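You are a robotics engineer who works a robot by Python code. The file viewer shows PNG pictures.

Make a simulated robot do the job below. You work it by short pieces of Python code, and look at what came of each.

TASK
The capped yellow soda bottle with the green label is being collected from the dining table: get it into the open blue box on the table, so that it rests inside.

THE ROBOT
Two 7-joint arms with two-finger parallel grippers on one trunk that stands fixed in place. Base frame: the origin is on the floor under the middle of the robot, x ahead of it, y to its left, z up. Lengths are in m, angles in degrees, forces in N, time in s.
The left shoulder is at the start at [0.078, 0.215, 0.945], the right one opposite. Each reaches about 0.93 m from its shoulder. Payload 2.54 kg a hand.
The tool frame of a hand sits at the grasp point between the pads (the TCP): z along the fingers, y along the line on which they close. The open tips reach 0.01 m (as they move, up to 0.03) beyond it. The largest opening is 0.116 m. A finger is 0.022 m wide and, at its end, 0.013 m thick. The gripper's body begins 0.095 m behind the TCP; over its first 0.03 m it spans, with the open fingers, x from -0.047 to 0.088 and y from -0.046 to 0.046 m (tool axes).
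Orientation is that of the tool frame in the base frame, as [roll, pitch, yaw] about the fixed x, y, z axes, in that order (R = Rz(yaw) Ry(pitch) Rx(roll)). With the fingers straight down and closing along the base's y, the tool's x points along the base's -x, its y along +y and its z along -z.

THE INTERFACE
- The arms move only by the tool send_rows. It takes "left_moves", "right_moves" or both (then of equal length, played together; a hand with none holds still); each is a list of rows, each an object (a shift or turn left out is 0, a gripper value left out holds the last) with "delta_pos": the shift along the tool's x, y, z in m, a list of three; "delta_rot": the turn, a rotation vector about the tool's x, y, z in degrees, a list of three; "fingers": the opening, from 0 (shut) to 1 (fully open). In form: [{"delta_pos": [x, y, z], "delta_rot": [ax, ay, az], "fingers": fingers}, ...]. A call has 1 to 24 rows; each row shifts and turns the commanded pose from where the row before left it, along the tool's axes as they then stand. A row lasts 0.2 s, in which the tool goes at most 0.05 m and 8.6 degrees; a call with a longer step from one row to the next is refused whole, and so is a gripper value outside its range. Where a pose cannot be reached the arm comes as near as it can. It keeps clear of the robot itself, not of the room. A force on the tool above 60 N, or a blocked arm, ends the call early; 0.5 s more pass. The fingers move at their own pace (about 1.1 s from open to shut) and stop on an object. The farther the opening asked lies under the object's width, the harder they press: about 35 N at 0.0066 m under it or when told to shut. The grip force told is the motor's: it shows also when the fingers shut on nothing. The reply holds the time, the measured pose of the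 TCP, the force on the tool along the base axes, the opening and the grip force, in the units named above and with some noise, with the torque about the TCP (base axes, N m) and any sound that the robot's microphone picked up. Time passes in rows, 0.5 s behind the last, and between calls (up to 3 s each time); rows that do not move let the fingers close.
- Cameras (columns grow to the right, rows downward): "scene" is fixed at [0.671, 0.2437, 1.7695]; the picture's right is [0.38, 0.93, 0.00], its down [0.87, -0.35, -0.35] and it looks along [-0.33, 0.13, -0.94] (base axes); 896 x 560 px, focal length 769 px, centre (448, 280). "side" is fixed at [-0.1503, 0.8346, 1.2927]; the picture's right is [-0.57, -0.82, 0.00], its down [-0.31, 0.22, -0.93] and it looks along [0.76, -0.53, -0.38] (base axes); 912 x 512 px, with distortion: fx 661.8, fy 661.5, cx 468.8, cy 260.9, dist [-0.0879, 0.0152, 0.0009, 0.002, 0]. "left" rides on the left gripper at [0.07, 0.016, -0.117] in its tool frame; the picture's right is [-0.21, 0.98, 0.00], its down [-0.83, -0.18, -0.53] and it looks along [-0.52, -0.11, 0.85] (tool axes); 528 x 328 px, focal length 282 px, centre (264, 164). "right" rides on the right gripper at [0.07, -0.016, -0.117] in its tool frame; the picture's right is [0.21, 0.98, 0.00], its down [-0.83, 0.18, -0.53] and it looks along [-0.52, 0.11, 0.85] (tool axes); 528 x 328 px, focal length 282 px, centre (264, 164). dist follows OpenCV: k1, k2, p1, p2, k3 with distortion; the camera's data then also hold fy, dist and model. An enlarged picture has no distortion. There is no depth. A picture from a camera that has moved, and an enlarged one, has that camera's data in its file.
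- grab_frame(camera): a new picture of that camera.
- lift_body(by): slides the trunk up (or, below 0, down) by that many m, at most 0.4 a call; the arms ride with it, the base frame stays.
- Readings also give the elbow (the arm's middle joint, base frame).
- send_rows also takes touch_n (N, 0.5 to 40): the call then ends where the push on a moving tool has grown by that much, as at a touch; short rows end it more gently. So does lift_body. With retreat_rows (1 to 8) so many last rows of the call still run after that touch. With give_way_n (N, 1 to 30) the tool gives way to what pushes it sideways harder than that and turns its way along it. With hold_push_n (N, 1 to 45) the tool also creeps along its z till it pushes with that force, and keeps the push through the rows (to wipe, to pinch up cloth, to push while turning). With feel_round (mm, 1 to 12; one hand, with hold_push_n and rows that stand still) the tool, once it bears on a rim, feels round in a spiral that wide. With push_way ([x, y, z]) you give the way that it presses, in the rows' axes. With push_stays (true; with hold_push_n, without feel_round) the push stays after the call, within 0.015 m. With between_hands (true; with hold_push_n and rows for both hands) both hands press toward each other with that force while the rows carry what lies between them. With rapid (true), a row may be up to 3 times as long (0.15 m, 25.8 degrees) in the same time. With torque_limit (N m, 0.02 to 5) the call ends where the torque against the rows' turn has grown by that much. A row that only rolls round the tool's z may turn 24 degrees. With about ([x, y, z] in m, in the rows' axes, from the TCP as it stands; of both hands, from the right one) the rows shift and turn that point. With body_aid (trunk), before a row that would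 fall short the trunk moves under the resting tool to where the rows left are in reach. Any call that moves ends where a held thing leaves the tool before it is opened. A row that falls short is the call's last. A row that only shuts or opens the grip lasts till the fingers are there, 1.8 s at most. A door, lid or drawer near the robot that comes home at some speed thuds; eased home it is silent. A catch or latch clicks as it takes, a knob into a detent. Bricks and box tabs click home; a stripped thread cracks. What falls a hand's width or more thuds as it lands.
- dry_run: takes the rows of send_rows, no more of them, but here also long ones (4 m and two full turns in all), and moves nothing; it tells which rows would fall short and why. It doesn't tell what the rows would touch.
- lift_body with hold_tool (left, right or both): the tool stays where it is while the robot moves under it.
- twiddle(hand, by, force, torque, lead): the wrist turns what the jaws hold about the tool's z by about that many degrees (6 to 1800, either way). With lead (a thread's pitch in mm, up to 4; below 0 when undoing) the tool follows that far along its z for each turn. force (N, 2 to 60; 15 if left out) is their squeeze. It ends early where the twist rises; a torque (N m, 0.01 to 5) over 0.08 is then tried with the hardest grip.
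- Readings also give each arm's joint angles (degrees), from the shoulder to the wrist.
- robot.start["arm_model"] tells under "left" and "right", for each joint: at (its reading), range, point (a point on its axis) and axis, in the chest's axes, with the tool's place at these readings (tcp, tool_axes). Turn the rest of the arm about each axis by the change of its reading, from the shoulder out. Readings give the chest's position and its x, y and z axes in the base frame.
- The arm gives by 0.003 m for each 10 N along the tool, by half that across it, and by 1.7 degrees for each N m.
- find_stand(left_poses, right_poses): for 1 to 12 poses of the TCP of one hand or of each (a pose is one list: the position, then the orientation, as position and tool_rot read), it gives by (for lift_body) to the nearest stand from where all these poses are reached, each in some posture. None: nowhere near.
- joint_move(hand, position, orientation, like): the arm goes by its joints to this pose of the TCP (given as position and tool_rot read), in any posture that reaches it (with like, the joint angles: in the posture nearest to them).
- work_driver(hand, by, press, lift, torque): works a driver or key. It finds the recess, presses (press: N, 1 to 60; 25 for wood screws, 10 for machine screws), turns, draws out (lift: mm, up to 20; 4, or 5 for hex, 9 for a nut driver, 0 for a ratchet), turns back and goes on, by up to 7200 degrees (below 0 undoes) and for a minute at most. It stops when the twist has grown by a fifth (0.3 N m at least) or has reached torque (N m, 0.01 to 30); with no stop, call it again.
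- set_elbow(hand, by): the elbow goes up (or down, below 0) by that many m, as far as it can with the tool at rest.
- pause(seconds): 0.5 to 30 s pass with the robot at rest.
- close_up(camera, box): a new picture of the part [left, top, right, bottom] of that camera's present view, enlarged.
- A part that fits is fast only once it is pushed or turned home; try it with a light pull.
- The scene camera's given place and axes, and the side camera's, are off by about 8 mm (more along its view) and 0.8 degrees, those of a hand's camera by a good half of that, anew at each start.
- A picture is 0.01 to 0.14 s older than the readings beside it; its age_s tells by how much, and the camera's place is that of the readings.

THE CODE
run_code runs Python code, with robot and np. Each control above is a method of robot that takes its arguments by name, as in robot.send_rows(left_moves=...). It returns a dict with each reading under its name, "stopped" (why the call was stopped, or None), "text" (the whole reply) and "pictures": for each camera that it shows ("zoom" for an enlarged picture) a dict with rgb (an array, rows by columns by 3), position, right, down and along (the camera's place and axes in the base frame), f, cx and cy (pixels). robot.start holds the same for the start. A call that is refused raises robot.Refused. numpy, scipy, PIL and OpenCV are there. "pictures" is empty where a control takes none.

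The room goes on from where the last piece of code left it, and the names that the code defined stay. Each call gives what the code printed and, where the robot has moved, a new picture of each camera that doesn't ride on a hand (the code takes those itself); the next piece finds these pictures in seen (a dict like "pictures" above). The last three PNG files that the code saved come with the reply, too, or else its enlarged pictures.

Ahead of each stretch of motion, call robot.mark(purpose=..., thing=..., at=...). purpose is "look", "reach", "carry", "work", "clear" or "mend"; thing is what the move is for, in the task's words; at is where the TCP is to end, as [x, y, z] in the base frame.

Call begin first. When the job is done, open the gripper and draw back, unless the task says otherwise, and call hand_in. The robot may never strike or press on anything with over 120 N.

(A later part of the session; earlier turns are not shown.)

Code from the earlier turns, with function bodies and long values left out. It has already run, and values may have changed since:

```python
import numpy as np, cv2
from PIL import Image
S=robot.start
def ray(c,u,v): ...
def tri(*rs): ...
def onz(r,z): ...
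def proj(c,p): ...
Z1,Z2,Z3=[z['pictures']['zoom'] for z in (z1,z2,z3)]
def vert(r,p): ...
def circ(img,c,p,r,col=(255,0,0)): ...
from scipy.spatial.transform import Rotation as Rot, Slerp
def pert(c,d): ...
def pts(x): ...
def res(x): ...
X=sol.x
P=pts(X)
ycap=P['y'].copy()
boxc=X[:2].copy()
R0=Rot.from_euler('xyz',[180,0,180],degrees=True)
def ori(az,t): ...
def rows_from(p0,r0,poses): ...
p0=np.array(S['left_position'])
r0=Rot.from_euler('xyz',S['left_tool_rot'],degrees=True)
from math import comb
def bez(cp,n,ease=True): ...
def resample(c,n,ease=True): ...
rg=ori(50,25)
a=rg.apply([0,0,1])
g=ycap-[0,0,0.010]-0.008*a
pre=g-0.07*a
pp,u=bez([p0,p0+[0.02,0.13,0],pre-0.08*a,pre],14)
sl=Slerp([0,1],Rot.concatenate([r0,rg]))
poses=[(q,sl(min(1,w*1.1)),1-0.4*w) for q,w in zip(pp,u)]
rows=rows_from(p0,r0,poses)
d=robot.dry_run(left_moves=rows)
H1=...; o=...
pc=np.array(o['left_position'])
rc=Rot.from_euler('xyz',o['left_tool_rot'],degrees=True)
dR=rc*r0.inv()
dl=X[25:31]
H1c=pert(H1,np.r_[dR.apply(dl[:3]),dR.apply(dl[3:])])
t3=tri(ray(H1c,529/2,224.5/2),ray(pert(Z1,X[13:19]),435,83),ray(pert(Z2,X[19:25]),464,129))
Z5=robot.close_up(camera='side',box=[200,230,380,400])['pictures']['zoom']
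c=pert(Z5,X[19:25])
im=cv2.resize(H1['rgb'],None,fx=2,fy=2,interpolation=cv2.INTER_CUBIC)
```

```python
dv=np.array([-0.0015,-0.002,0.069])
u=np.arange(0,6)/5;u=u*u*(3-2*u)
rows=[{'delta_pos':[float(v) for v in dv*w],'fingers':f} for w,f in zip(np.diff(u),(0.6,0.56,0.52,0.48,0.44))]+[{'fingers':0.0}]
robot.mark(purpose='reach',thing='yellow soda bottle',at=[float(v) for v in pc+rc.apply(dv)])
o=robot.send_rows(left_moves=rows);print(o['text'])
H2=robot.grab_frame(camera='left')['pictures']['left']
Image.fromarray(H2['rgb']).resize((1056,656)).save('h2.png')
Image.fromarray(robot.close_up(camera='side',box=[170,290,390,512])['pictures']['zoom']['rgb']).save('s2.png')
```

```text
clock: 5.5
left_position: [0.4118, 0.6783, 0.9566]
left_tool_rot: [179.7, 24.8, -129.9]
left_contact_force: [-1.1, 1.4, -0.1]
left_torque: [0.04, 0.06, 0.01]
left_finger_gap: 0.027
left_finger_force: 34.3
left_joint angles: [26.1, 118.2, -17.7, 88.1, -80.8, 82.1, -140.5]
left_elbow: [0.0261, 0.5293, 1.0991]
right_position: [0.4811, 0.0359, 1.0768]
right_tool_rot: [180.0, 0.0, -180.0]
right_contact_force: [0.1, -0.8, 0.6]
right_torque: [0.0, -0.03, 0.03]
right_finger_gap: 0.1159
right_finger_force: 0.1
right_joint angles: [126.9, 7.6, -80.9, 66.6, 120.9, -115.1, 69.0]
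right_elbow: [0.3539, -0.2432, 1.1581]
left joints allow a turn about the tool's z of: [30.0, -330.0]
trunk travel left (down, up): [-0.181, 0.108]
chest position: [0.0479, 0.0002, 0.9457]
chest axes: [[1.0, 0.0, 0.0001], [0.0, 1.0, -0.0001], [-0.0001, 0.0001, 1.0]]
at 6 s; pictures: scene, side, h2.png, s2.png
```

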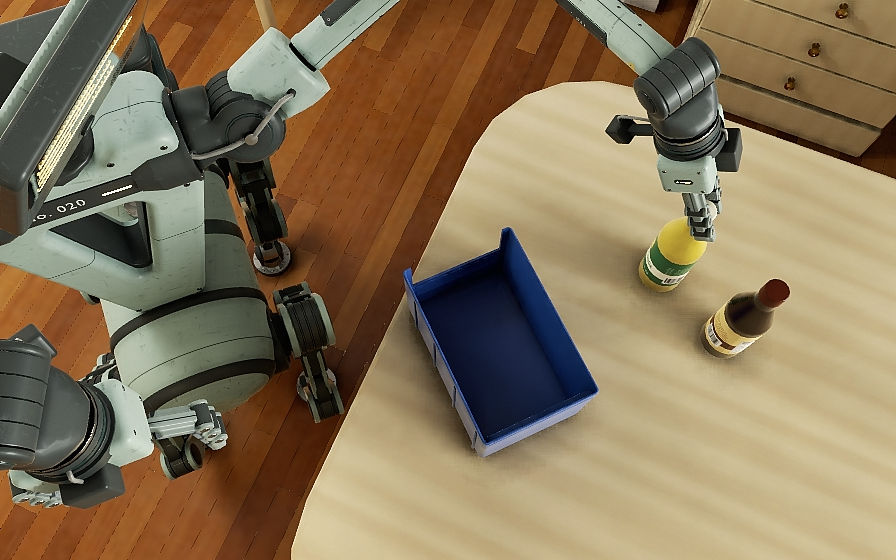

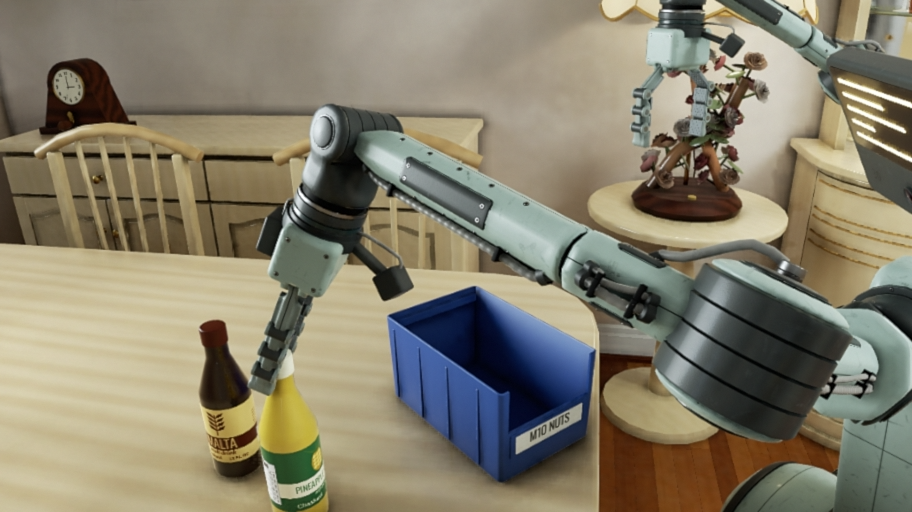

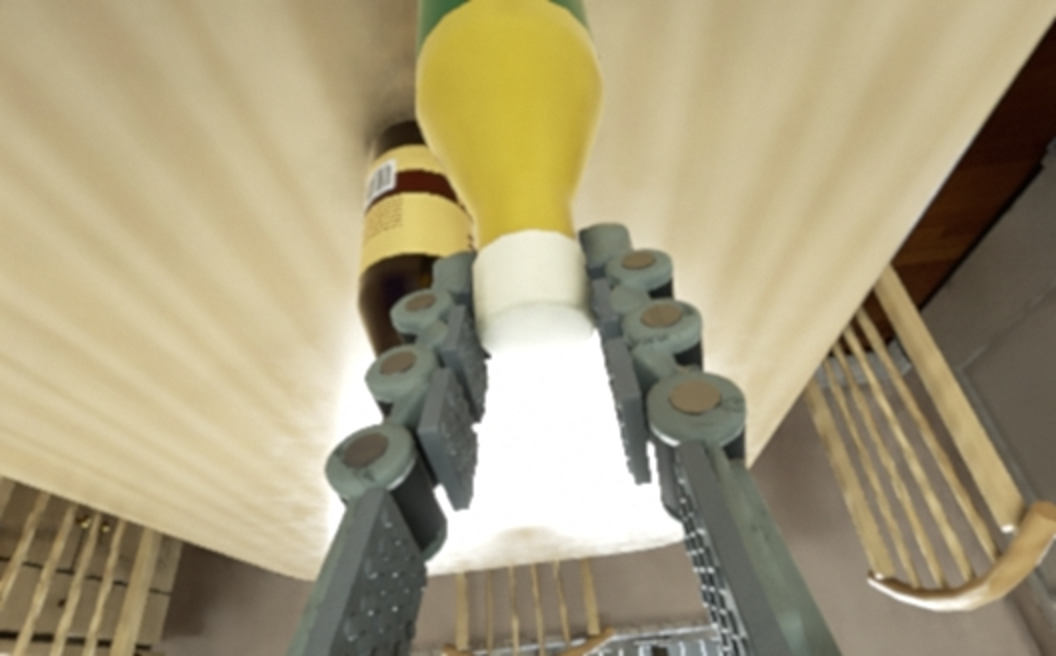

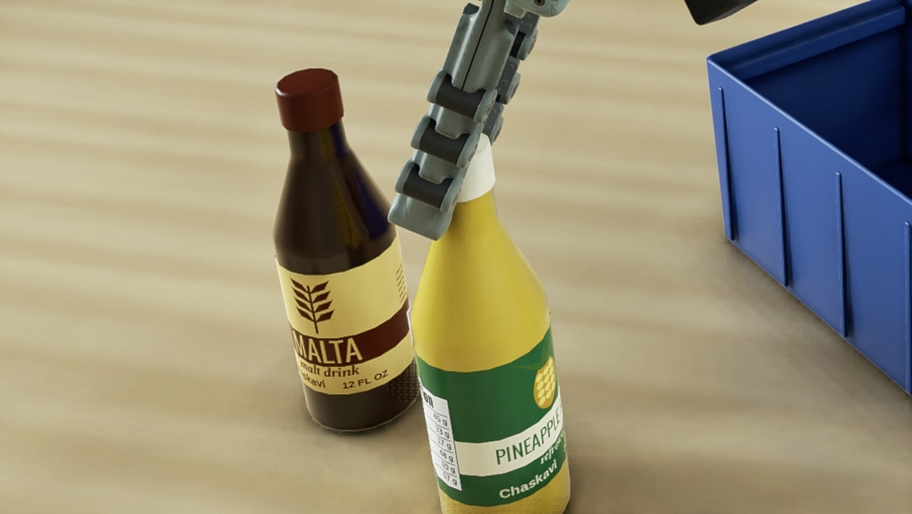

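```python
pg=np.array(o['left_position']);rc=Rot.from_euler('xyz',[179.9,24.8,-129.9],degrees=True)
pl=np.r_[boxc+[0.004,0]+(pg-ycap)[:2],pg[2]+0.003]
top=pl+[0,0,0.150]
pp,u=bez([pg,pg+[0,0,0.15],pg+[0,-0.03,0.20],top+[0,0.05,0.035],top],20)
print(pp-[0,0,pg[2]])
rows=rows_from(pg,rc,[(q,rc,None) for q in pp])
d=robot.dry_run(left_moves=rows);print(d['text'])
if 'every row is in reach' in d['text']:
    robot.mark(purpose='carry',thing='yellow soda bottle',at=[float(v) for v in pl])
    o=robot.send_rows(left_moves=rows);print(o['text'],top)
    H3=robot.grab_frame(camera='left')['pictures']['left']
    Image.fromarray(H3['rgb']).resize((1056,656)).save('h3.png')
```

```text
[[0.4118 0.6783 0.0029]
 [0.4118 0.6782 0.0111]
 [0.4118 0.6779 0.0242]
 [0.4118 0.6771 0.0414]
 [0.412  0.6751 0.062 ]
 [0.4123 0.6709 0.0854]
 [0.413  0.6628 0.1102]
 [0.4145 0.6485 0.1341]
 [0.4168 0.6272 0.1538]
 [0.4199 0.6009 0.1671]
 [0.4233 0.5724 0.1747]
 [0.4267 0.5437 0.1781]
 [0.43   0.5159 0.1784]
 [0.4329 0.49   0.1765]
 [0.4354 0.4666 0.1731]
 [0.4374 0.4464 0.1686]
 [0.4388 0.4301 0.1636]
 [0.4396 0.4181 0.1586]
 [0.4398 0.4108 0.1546]
 [0.4398 0.4084 0.153 ]]
every row is in reach
clock: 9.8
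left_position: [0.4376, 0.4087, 1.1098]
left_tool_rot: [-179.8, 25.2, -129.8]
left_contact_force: [0.2, -1.1, -5.2]
left_torque: [0.05, -0.01, -0.02]
left_finger_gap: 0.027
left_finger_force: 34.9
left_joint angles: [4.7, 137.0, 25.4, 95.4, -61.7, 98.6, -112.2]
left_elbow: [0.0752, 0.446, 1.2085]
right_position: [0.4814, 0.0361, 1.0769]
right_tool_rot: [180.0, 0.0, -180.0]
right_contact_force: [-0.1, -0.7, -0.7]
right_torque: [0.01, -0.03, 0.02]
right_finger_gap: 0.1159
right_finger_force: 0.1
right_joint angles: [127.0, 7.6, -80.9, 66.5, 120.9, -115.2, 69.0]
right_elbow: [0.3562, -0.2409, 1.1581]
left joints allow a turn about the tool's z of: [60.0, -290.0]
trunk travel left (down, up): [-0.181, 0.108]
chest position: [0.0482, -0.0002, 0.9441]
chest axes: [[1.0, 0.0, -0.0004], [0.0, 1.0, -0.0004], [0.0004, 0.0004, 1.0]] [0.4398 0.4084 1.1096]
at 10 s; pictures: scene, side, h3.png
```

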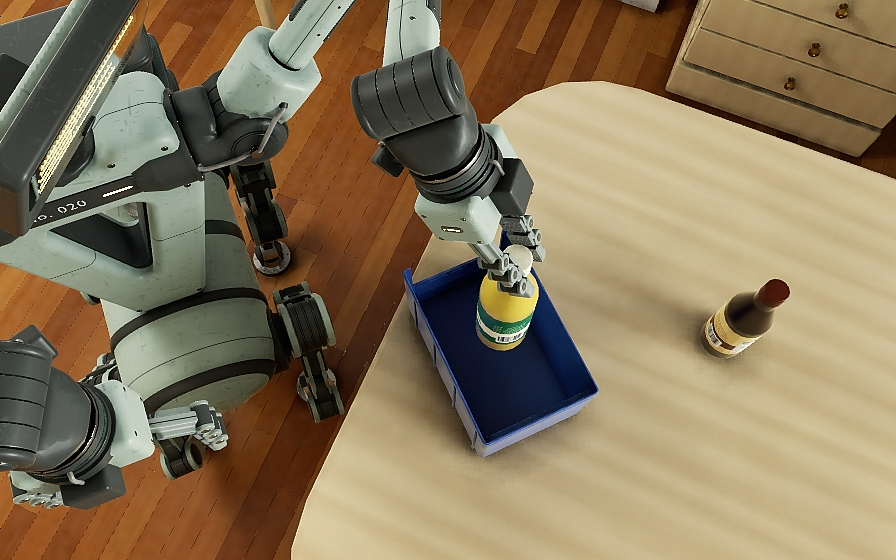

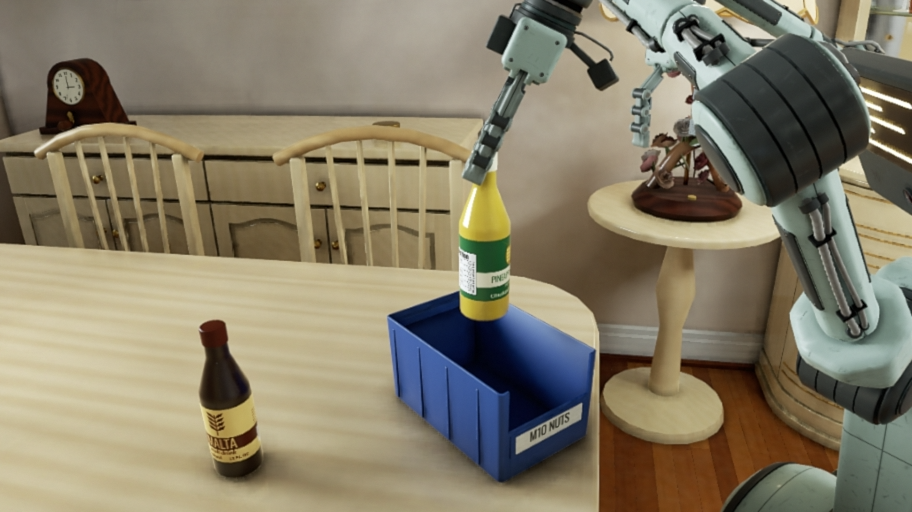

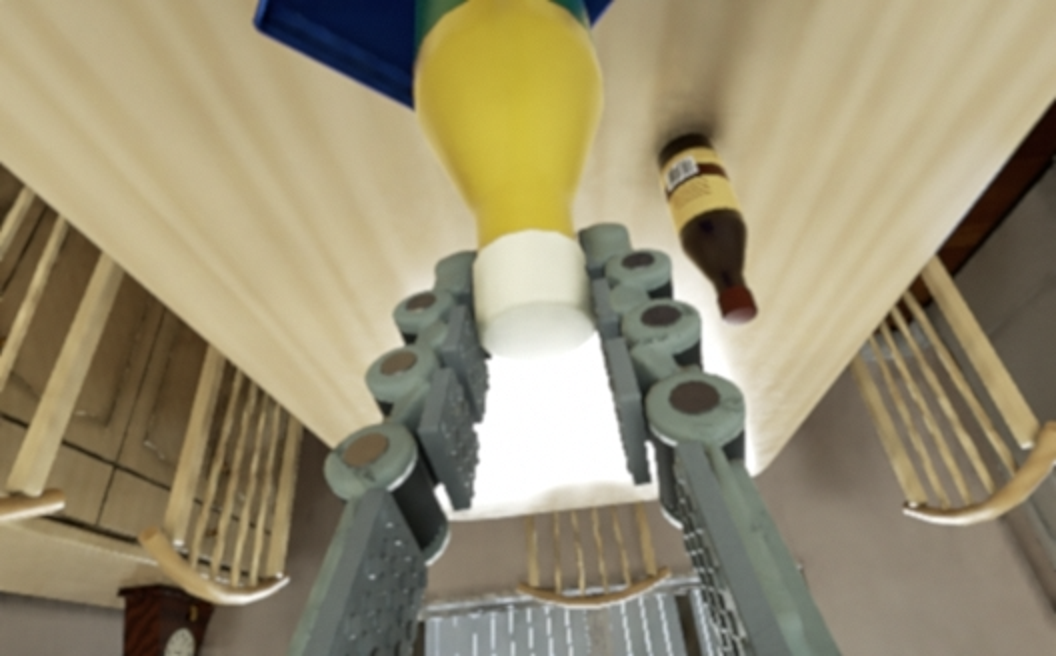

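```python
pc=np.array(o['left_position'])
pp,u=bez([pc,np.r_[pc[:2],pg[2]+0.016]],8)
robot.mark(purpose='carry',thing='yellow soda bottle',at=[float(pc[0]),float(pc[1]),float(pl[2])])
o=robot.send_rows(left_moves=rows_from(pc,rc,[(q,rc,None) for q in pp]))
print(o['stopped'],o['left_position'],o['left_contact_force'])
if o['stopped'] is None and o['left_contact_force'][2]<-3:
    st=[float(v) for v in rc.inv().apply([0,0,-0.002])]
    o=robot.send_rows(left_moves=[{'delta_pos':st}]*10,touch_n=3.0)
print(o['text'])
Image.fromarray(robot.close_up(camera='scene',box=[380,210,630,470])['pictures']['zoom']['rgb']).save('s3.png')
```

```text
None [0.44, 0.4086, 0.9718] [0.3, -0.1, -5.6]
clock: 13.9
left_position: [0.4386, 0.4106, 0.9628]
left_tool_rot: [179.8, 24.7, -129.9]
left_contact_force: [0.3, 0.1, -5.6]
left_torque: [0.03, 0.0, 0.02]
left_finger_gap: 0.027
left_finger_force: 35.0
left_joint angles: [5.9, 126.5, 15.7, 117.0, -72.4, 87.0, -98.9]
left_elbow: [0.0719, 0.4917, 1.1565]
right_position: [0.4815, 0.036, 1.0766]
right_tool_rot: [180.0, 0.0, -180.0]
right_contact_force: [0.2, 0.1, -0.1]
right_torque: [0.01, 0.01, 0.0]
right_finger_gap: 0.1159
right_finger_force: 0.0
right_joint angles: [126.9, 7.6, -80.9, 66.5, 120.9, -115.2, 69.0]
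right_elbow: [0.3583, -0.2419, 1.1566]
left joints allow a turn about the tool's z of: [70.0, -280.0]
trunk travel left (down, up): [-0.181, 0.108]
chest position: [0.0481, -0.0002, 0.944]
chest axes: [[1.0, 0.0, -0.0004], [0.0, 1.0, -0.0003], [0.0004, 0.0003, 1.0]]
stopped in row 7 (left hand): the force on the tool changed by as much as was asked; the commanded pose now lies on the row's line, as far along as the tool got
at 14 s; pictures: scene, side, s3.png
```

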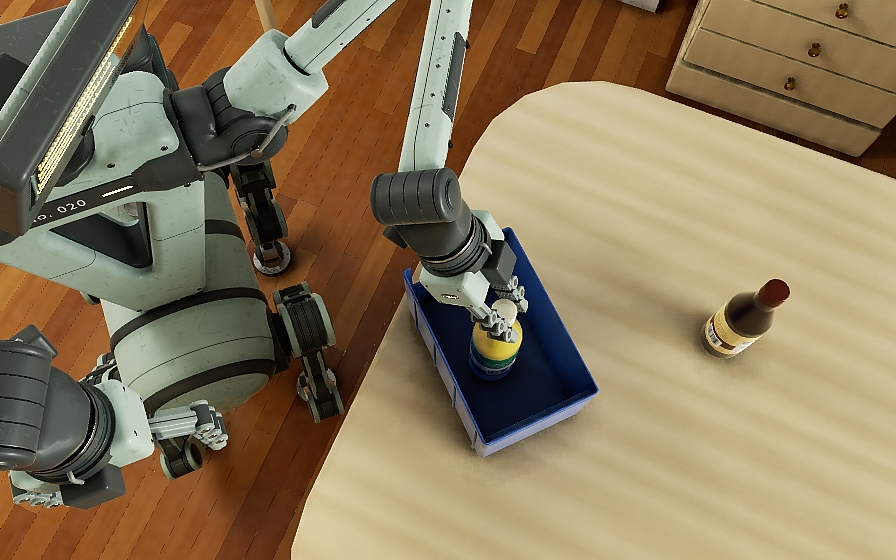

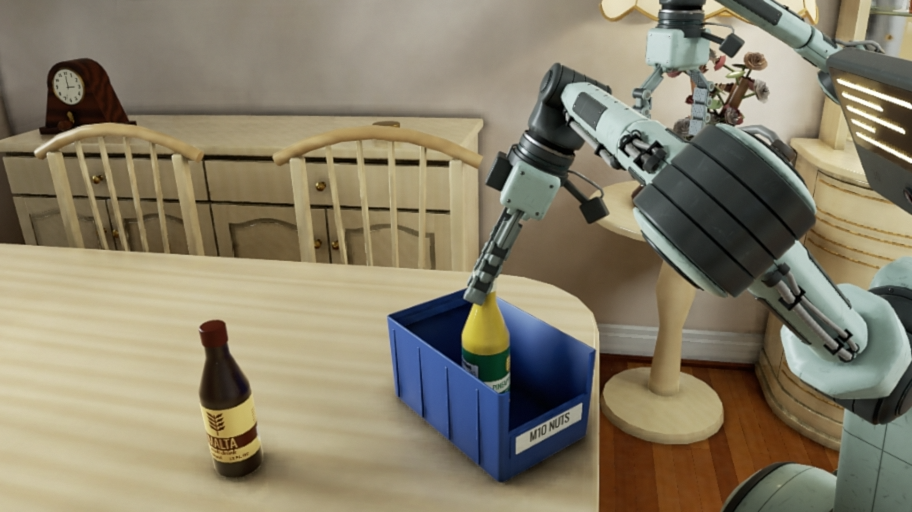

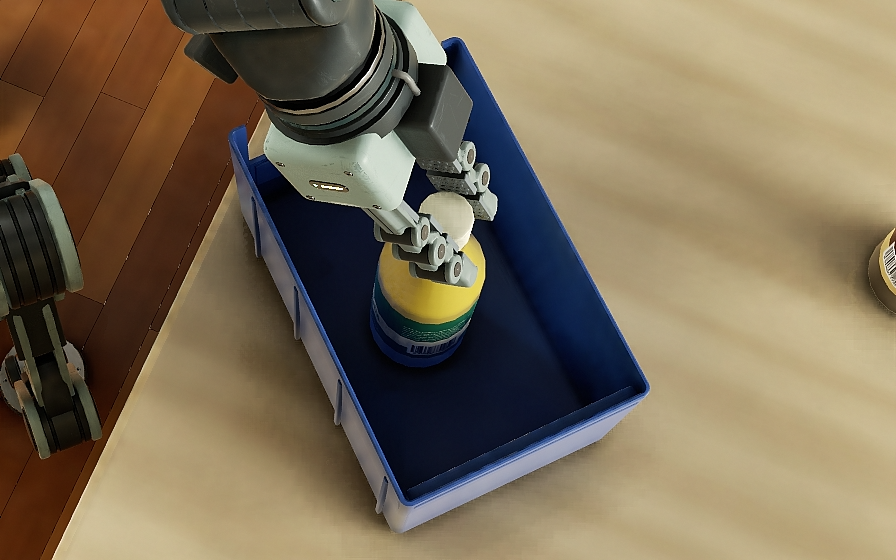

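```python
st=[float(v) for v in rc.inv().apply([0,0,-0.001])]
o=robot.send_rows(left_moves=[{'delta_pos':st}]*2)
print(o['stopped'],o['left_position'],o['left_contact_force'],o['left_torque'])
```

```text
None [0.4387, 0.4101, 0.9627] [-0.9, 0.1, -1.2] [0.04, 0.06, 0.01]
at 15 s; pictures: scene, side
```

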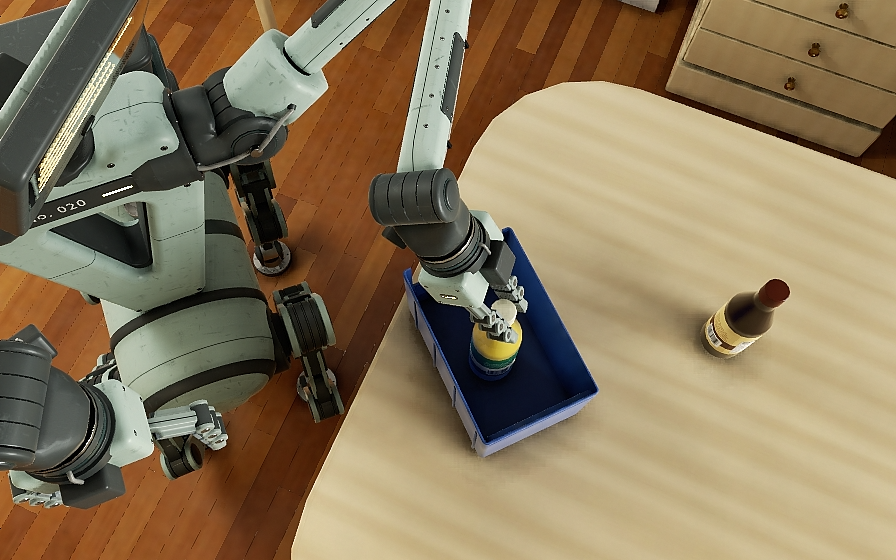

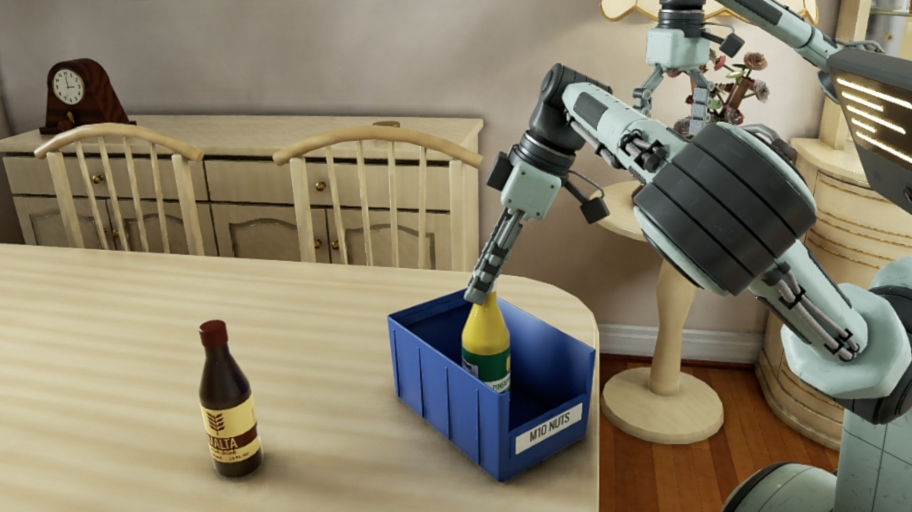

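```python
pc=np.array(o['left_position']);end=pc-0.16*rc.apply([0,0,1])
pp,u=bez([pc,end],8)
rows=[{'fingers':0.6}]+rows_from(pc,rc,[(q,rc,0.6+0.4*w) for q,w in zip(pp,u)])
d=robot.dry_run(left_moves=rows);print(d['text'])
if 'every row is in reach' in d['text']:
    robot.mark(purpose='clear',thing='yellow soda bottle',at=[float(v) for v in end])
    o=robot.send_rows(left_moves=rows);print(o['text'])
    Image.fromarray(robot.close_up(camera='scene',box=[380,180,820,470])['pictures']['zoom']['rgb']).save('e1.png')
    Image.fromarray(robot.close_up(camera='side',box=[370,250,620,500])['pictures']['zoom']['rgb']).save('e2.png')
```

```text
every row is in reach
clock: 17.8
left_position: [0.3955, 0.358, 1.1053]
left_tool_rot: [179.9, 25.3, -130.0]
left_contact_force: [-0.4, 0.3, 0.2]
left_torque: [-0.01, 0.01, 0.02]
left_finger_gap: 0.1157
left_finger_force: 0.1
left_joint angles: [9.8, 138.3, 28.1, 104.1, -56.4, 100.5, -104.4]
left_elbow: [0.0498, 0.4375, 1.211]
right_position: [0.4812, 0.0358, 1.0768]
right_tool_rot: [180.0, 0.0, -180.0]
right_contact_force: [0.3, 0.1, 0.6]
right_torque: [-0.01, -0.04, -0.04]
right_finger_gap: 0.1159
right_finger_force: 0.1
right_joint angles: [126.9, 7.6, -80.9, 66.5, 120.9, -115.2, 69.0]
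right_elbow: [0.3583, -0.2419, 1.1566]
left joints allow a turn about the tool's z of: [70.0, -280.0]
trunk travel left (down, up): [-0.181, 0.108]
chest position: [0.0479, -0.0004, 0.944]
chest axes: [[1.0, 0.0, 0.0], [0.0, 1.0, -0.0001], [0.0, 0.0001, 1.0]]
at 18 s; pictures: scene, side, e1.png, e2.png
```

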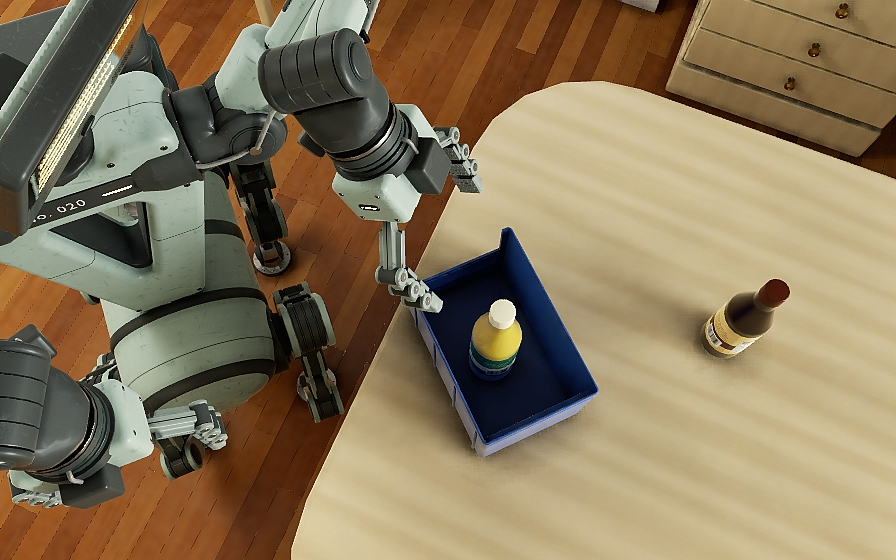

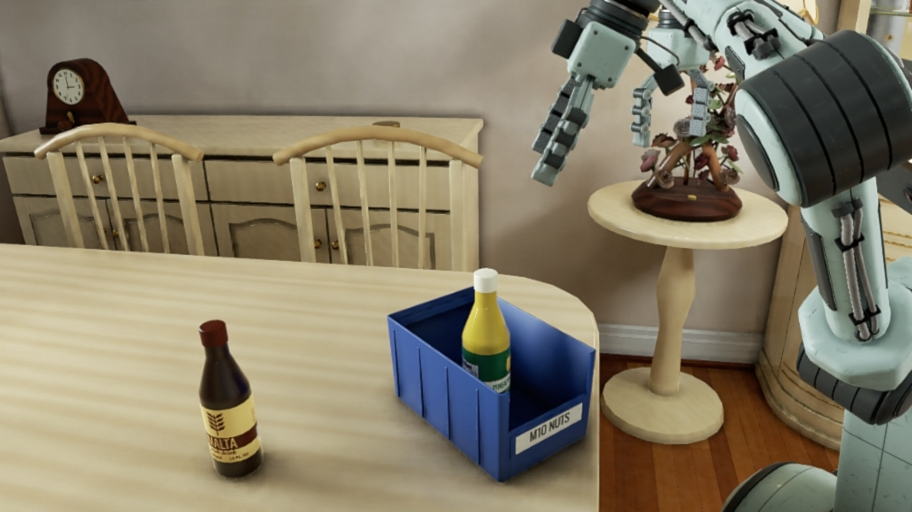

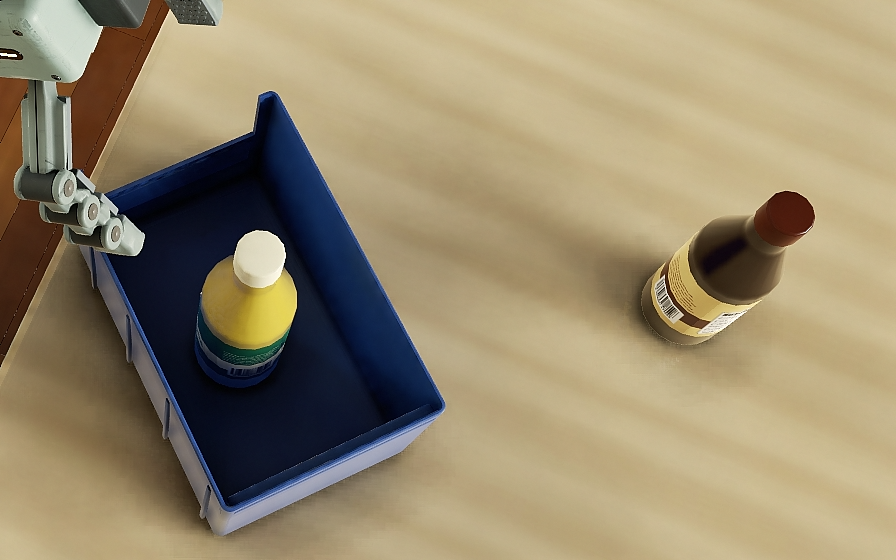

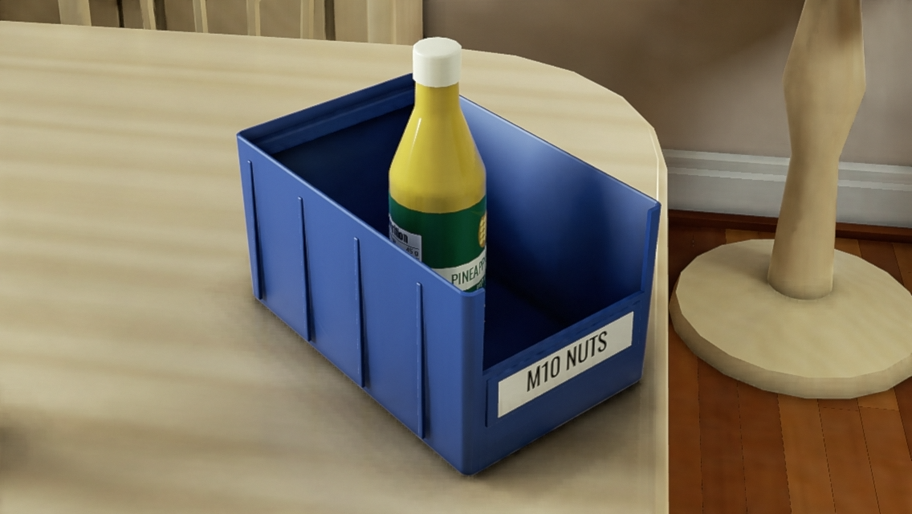

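Request:
hand_in()

```text
Handed in.
```

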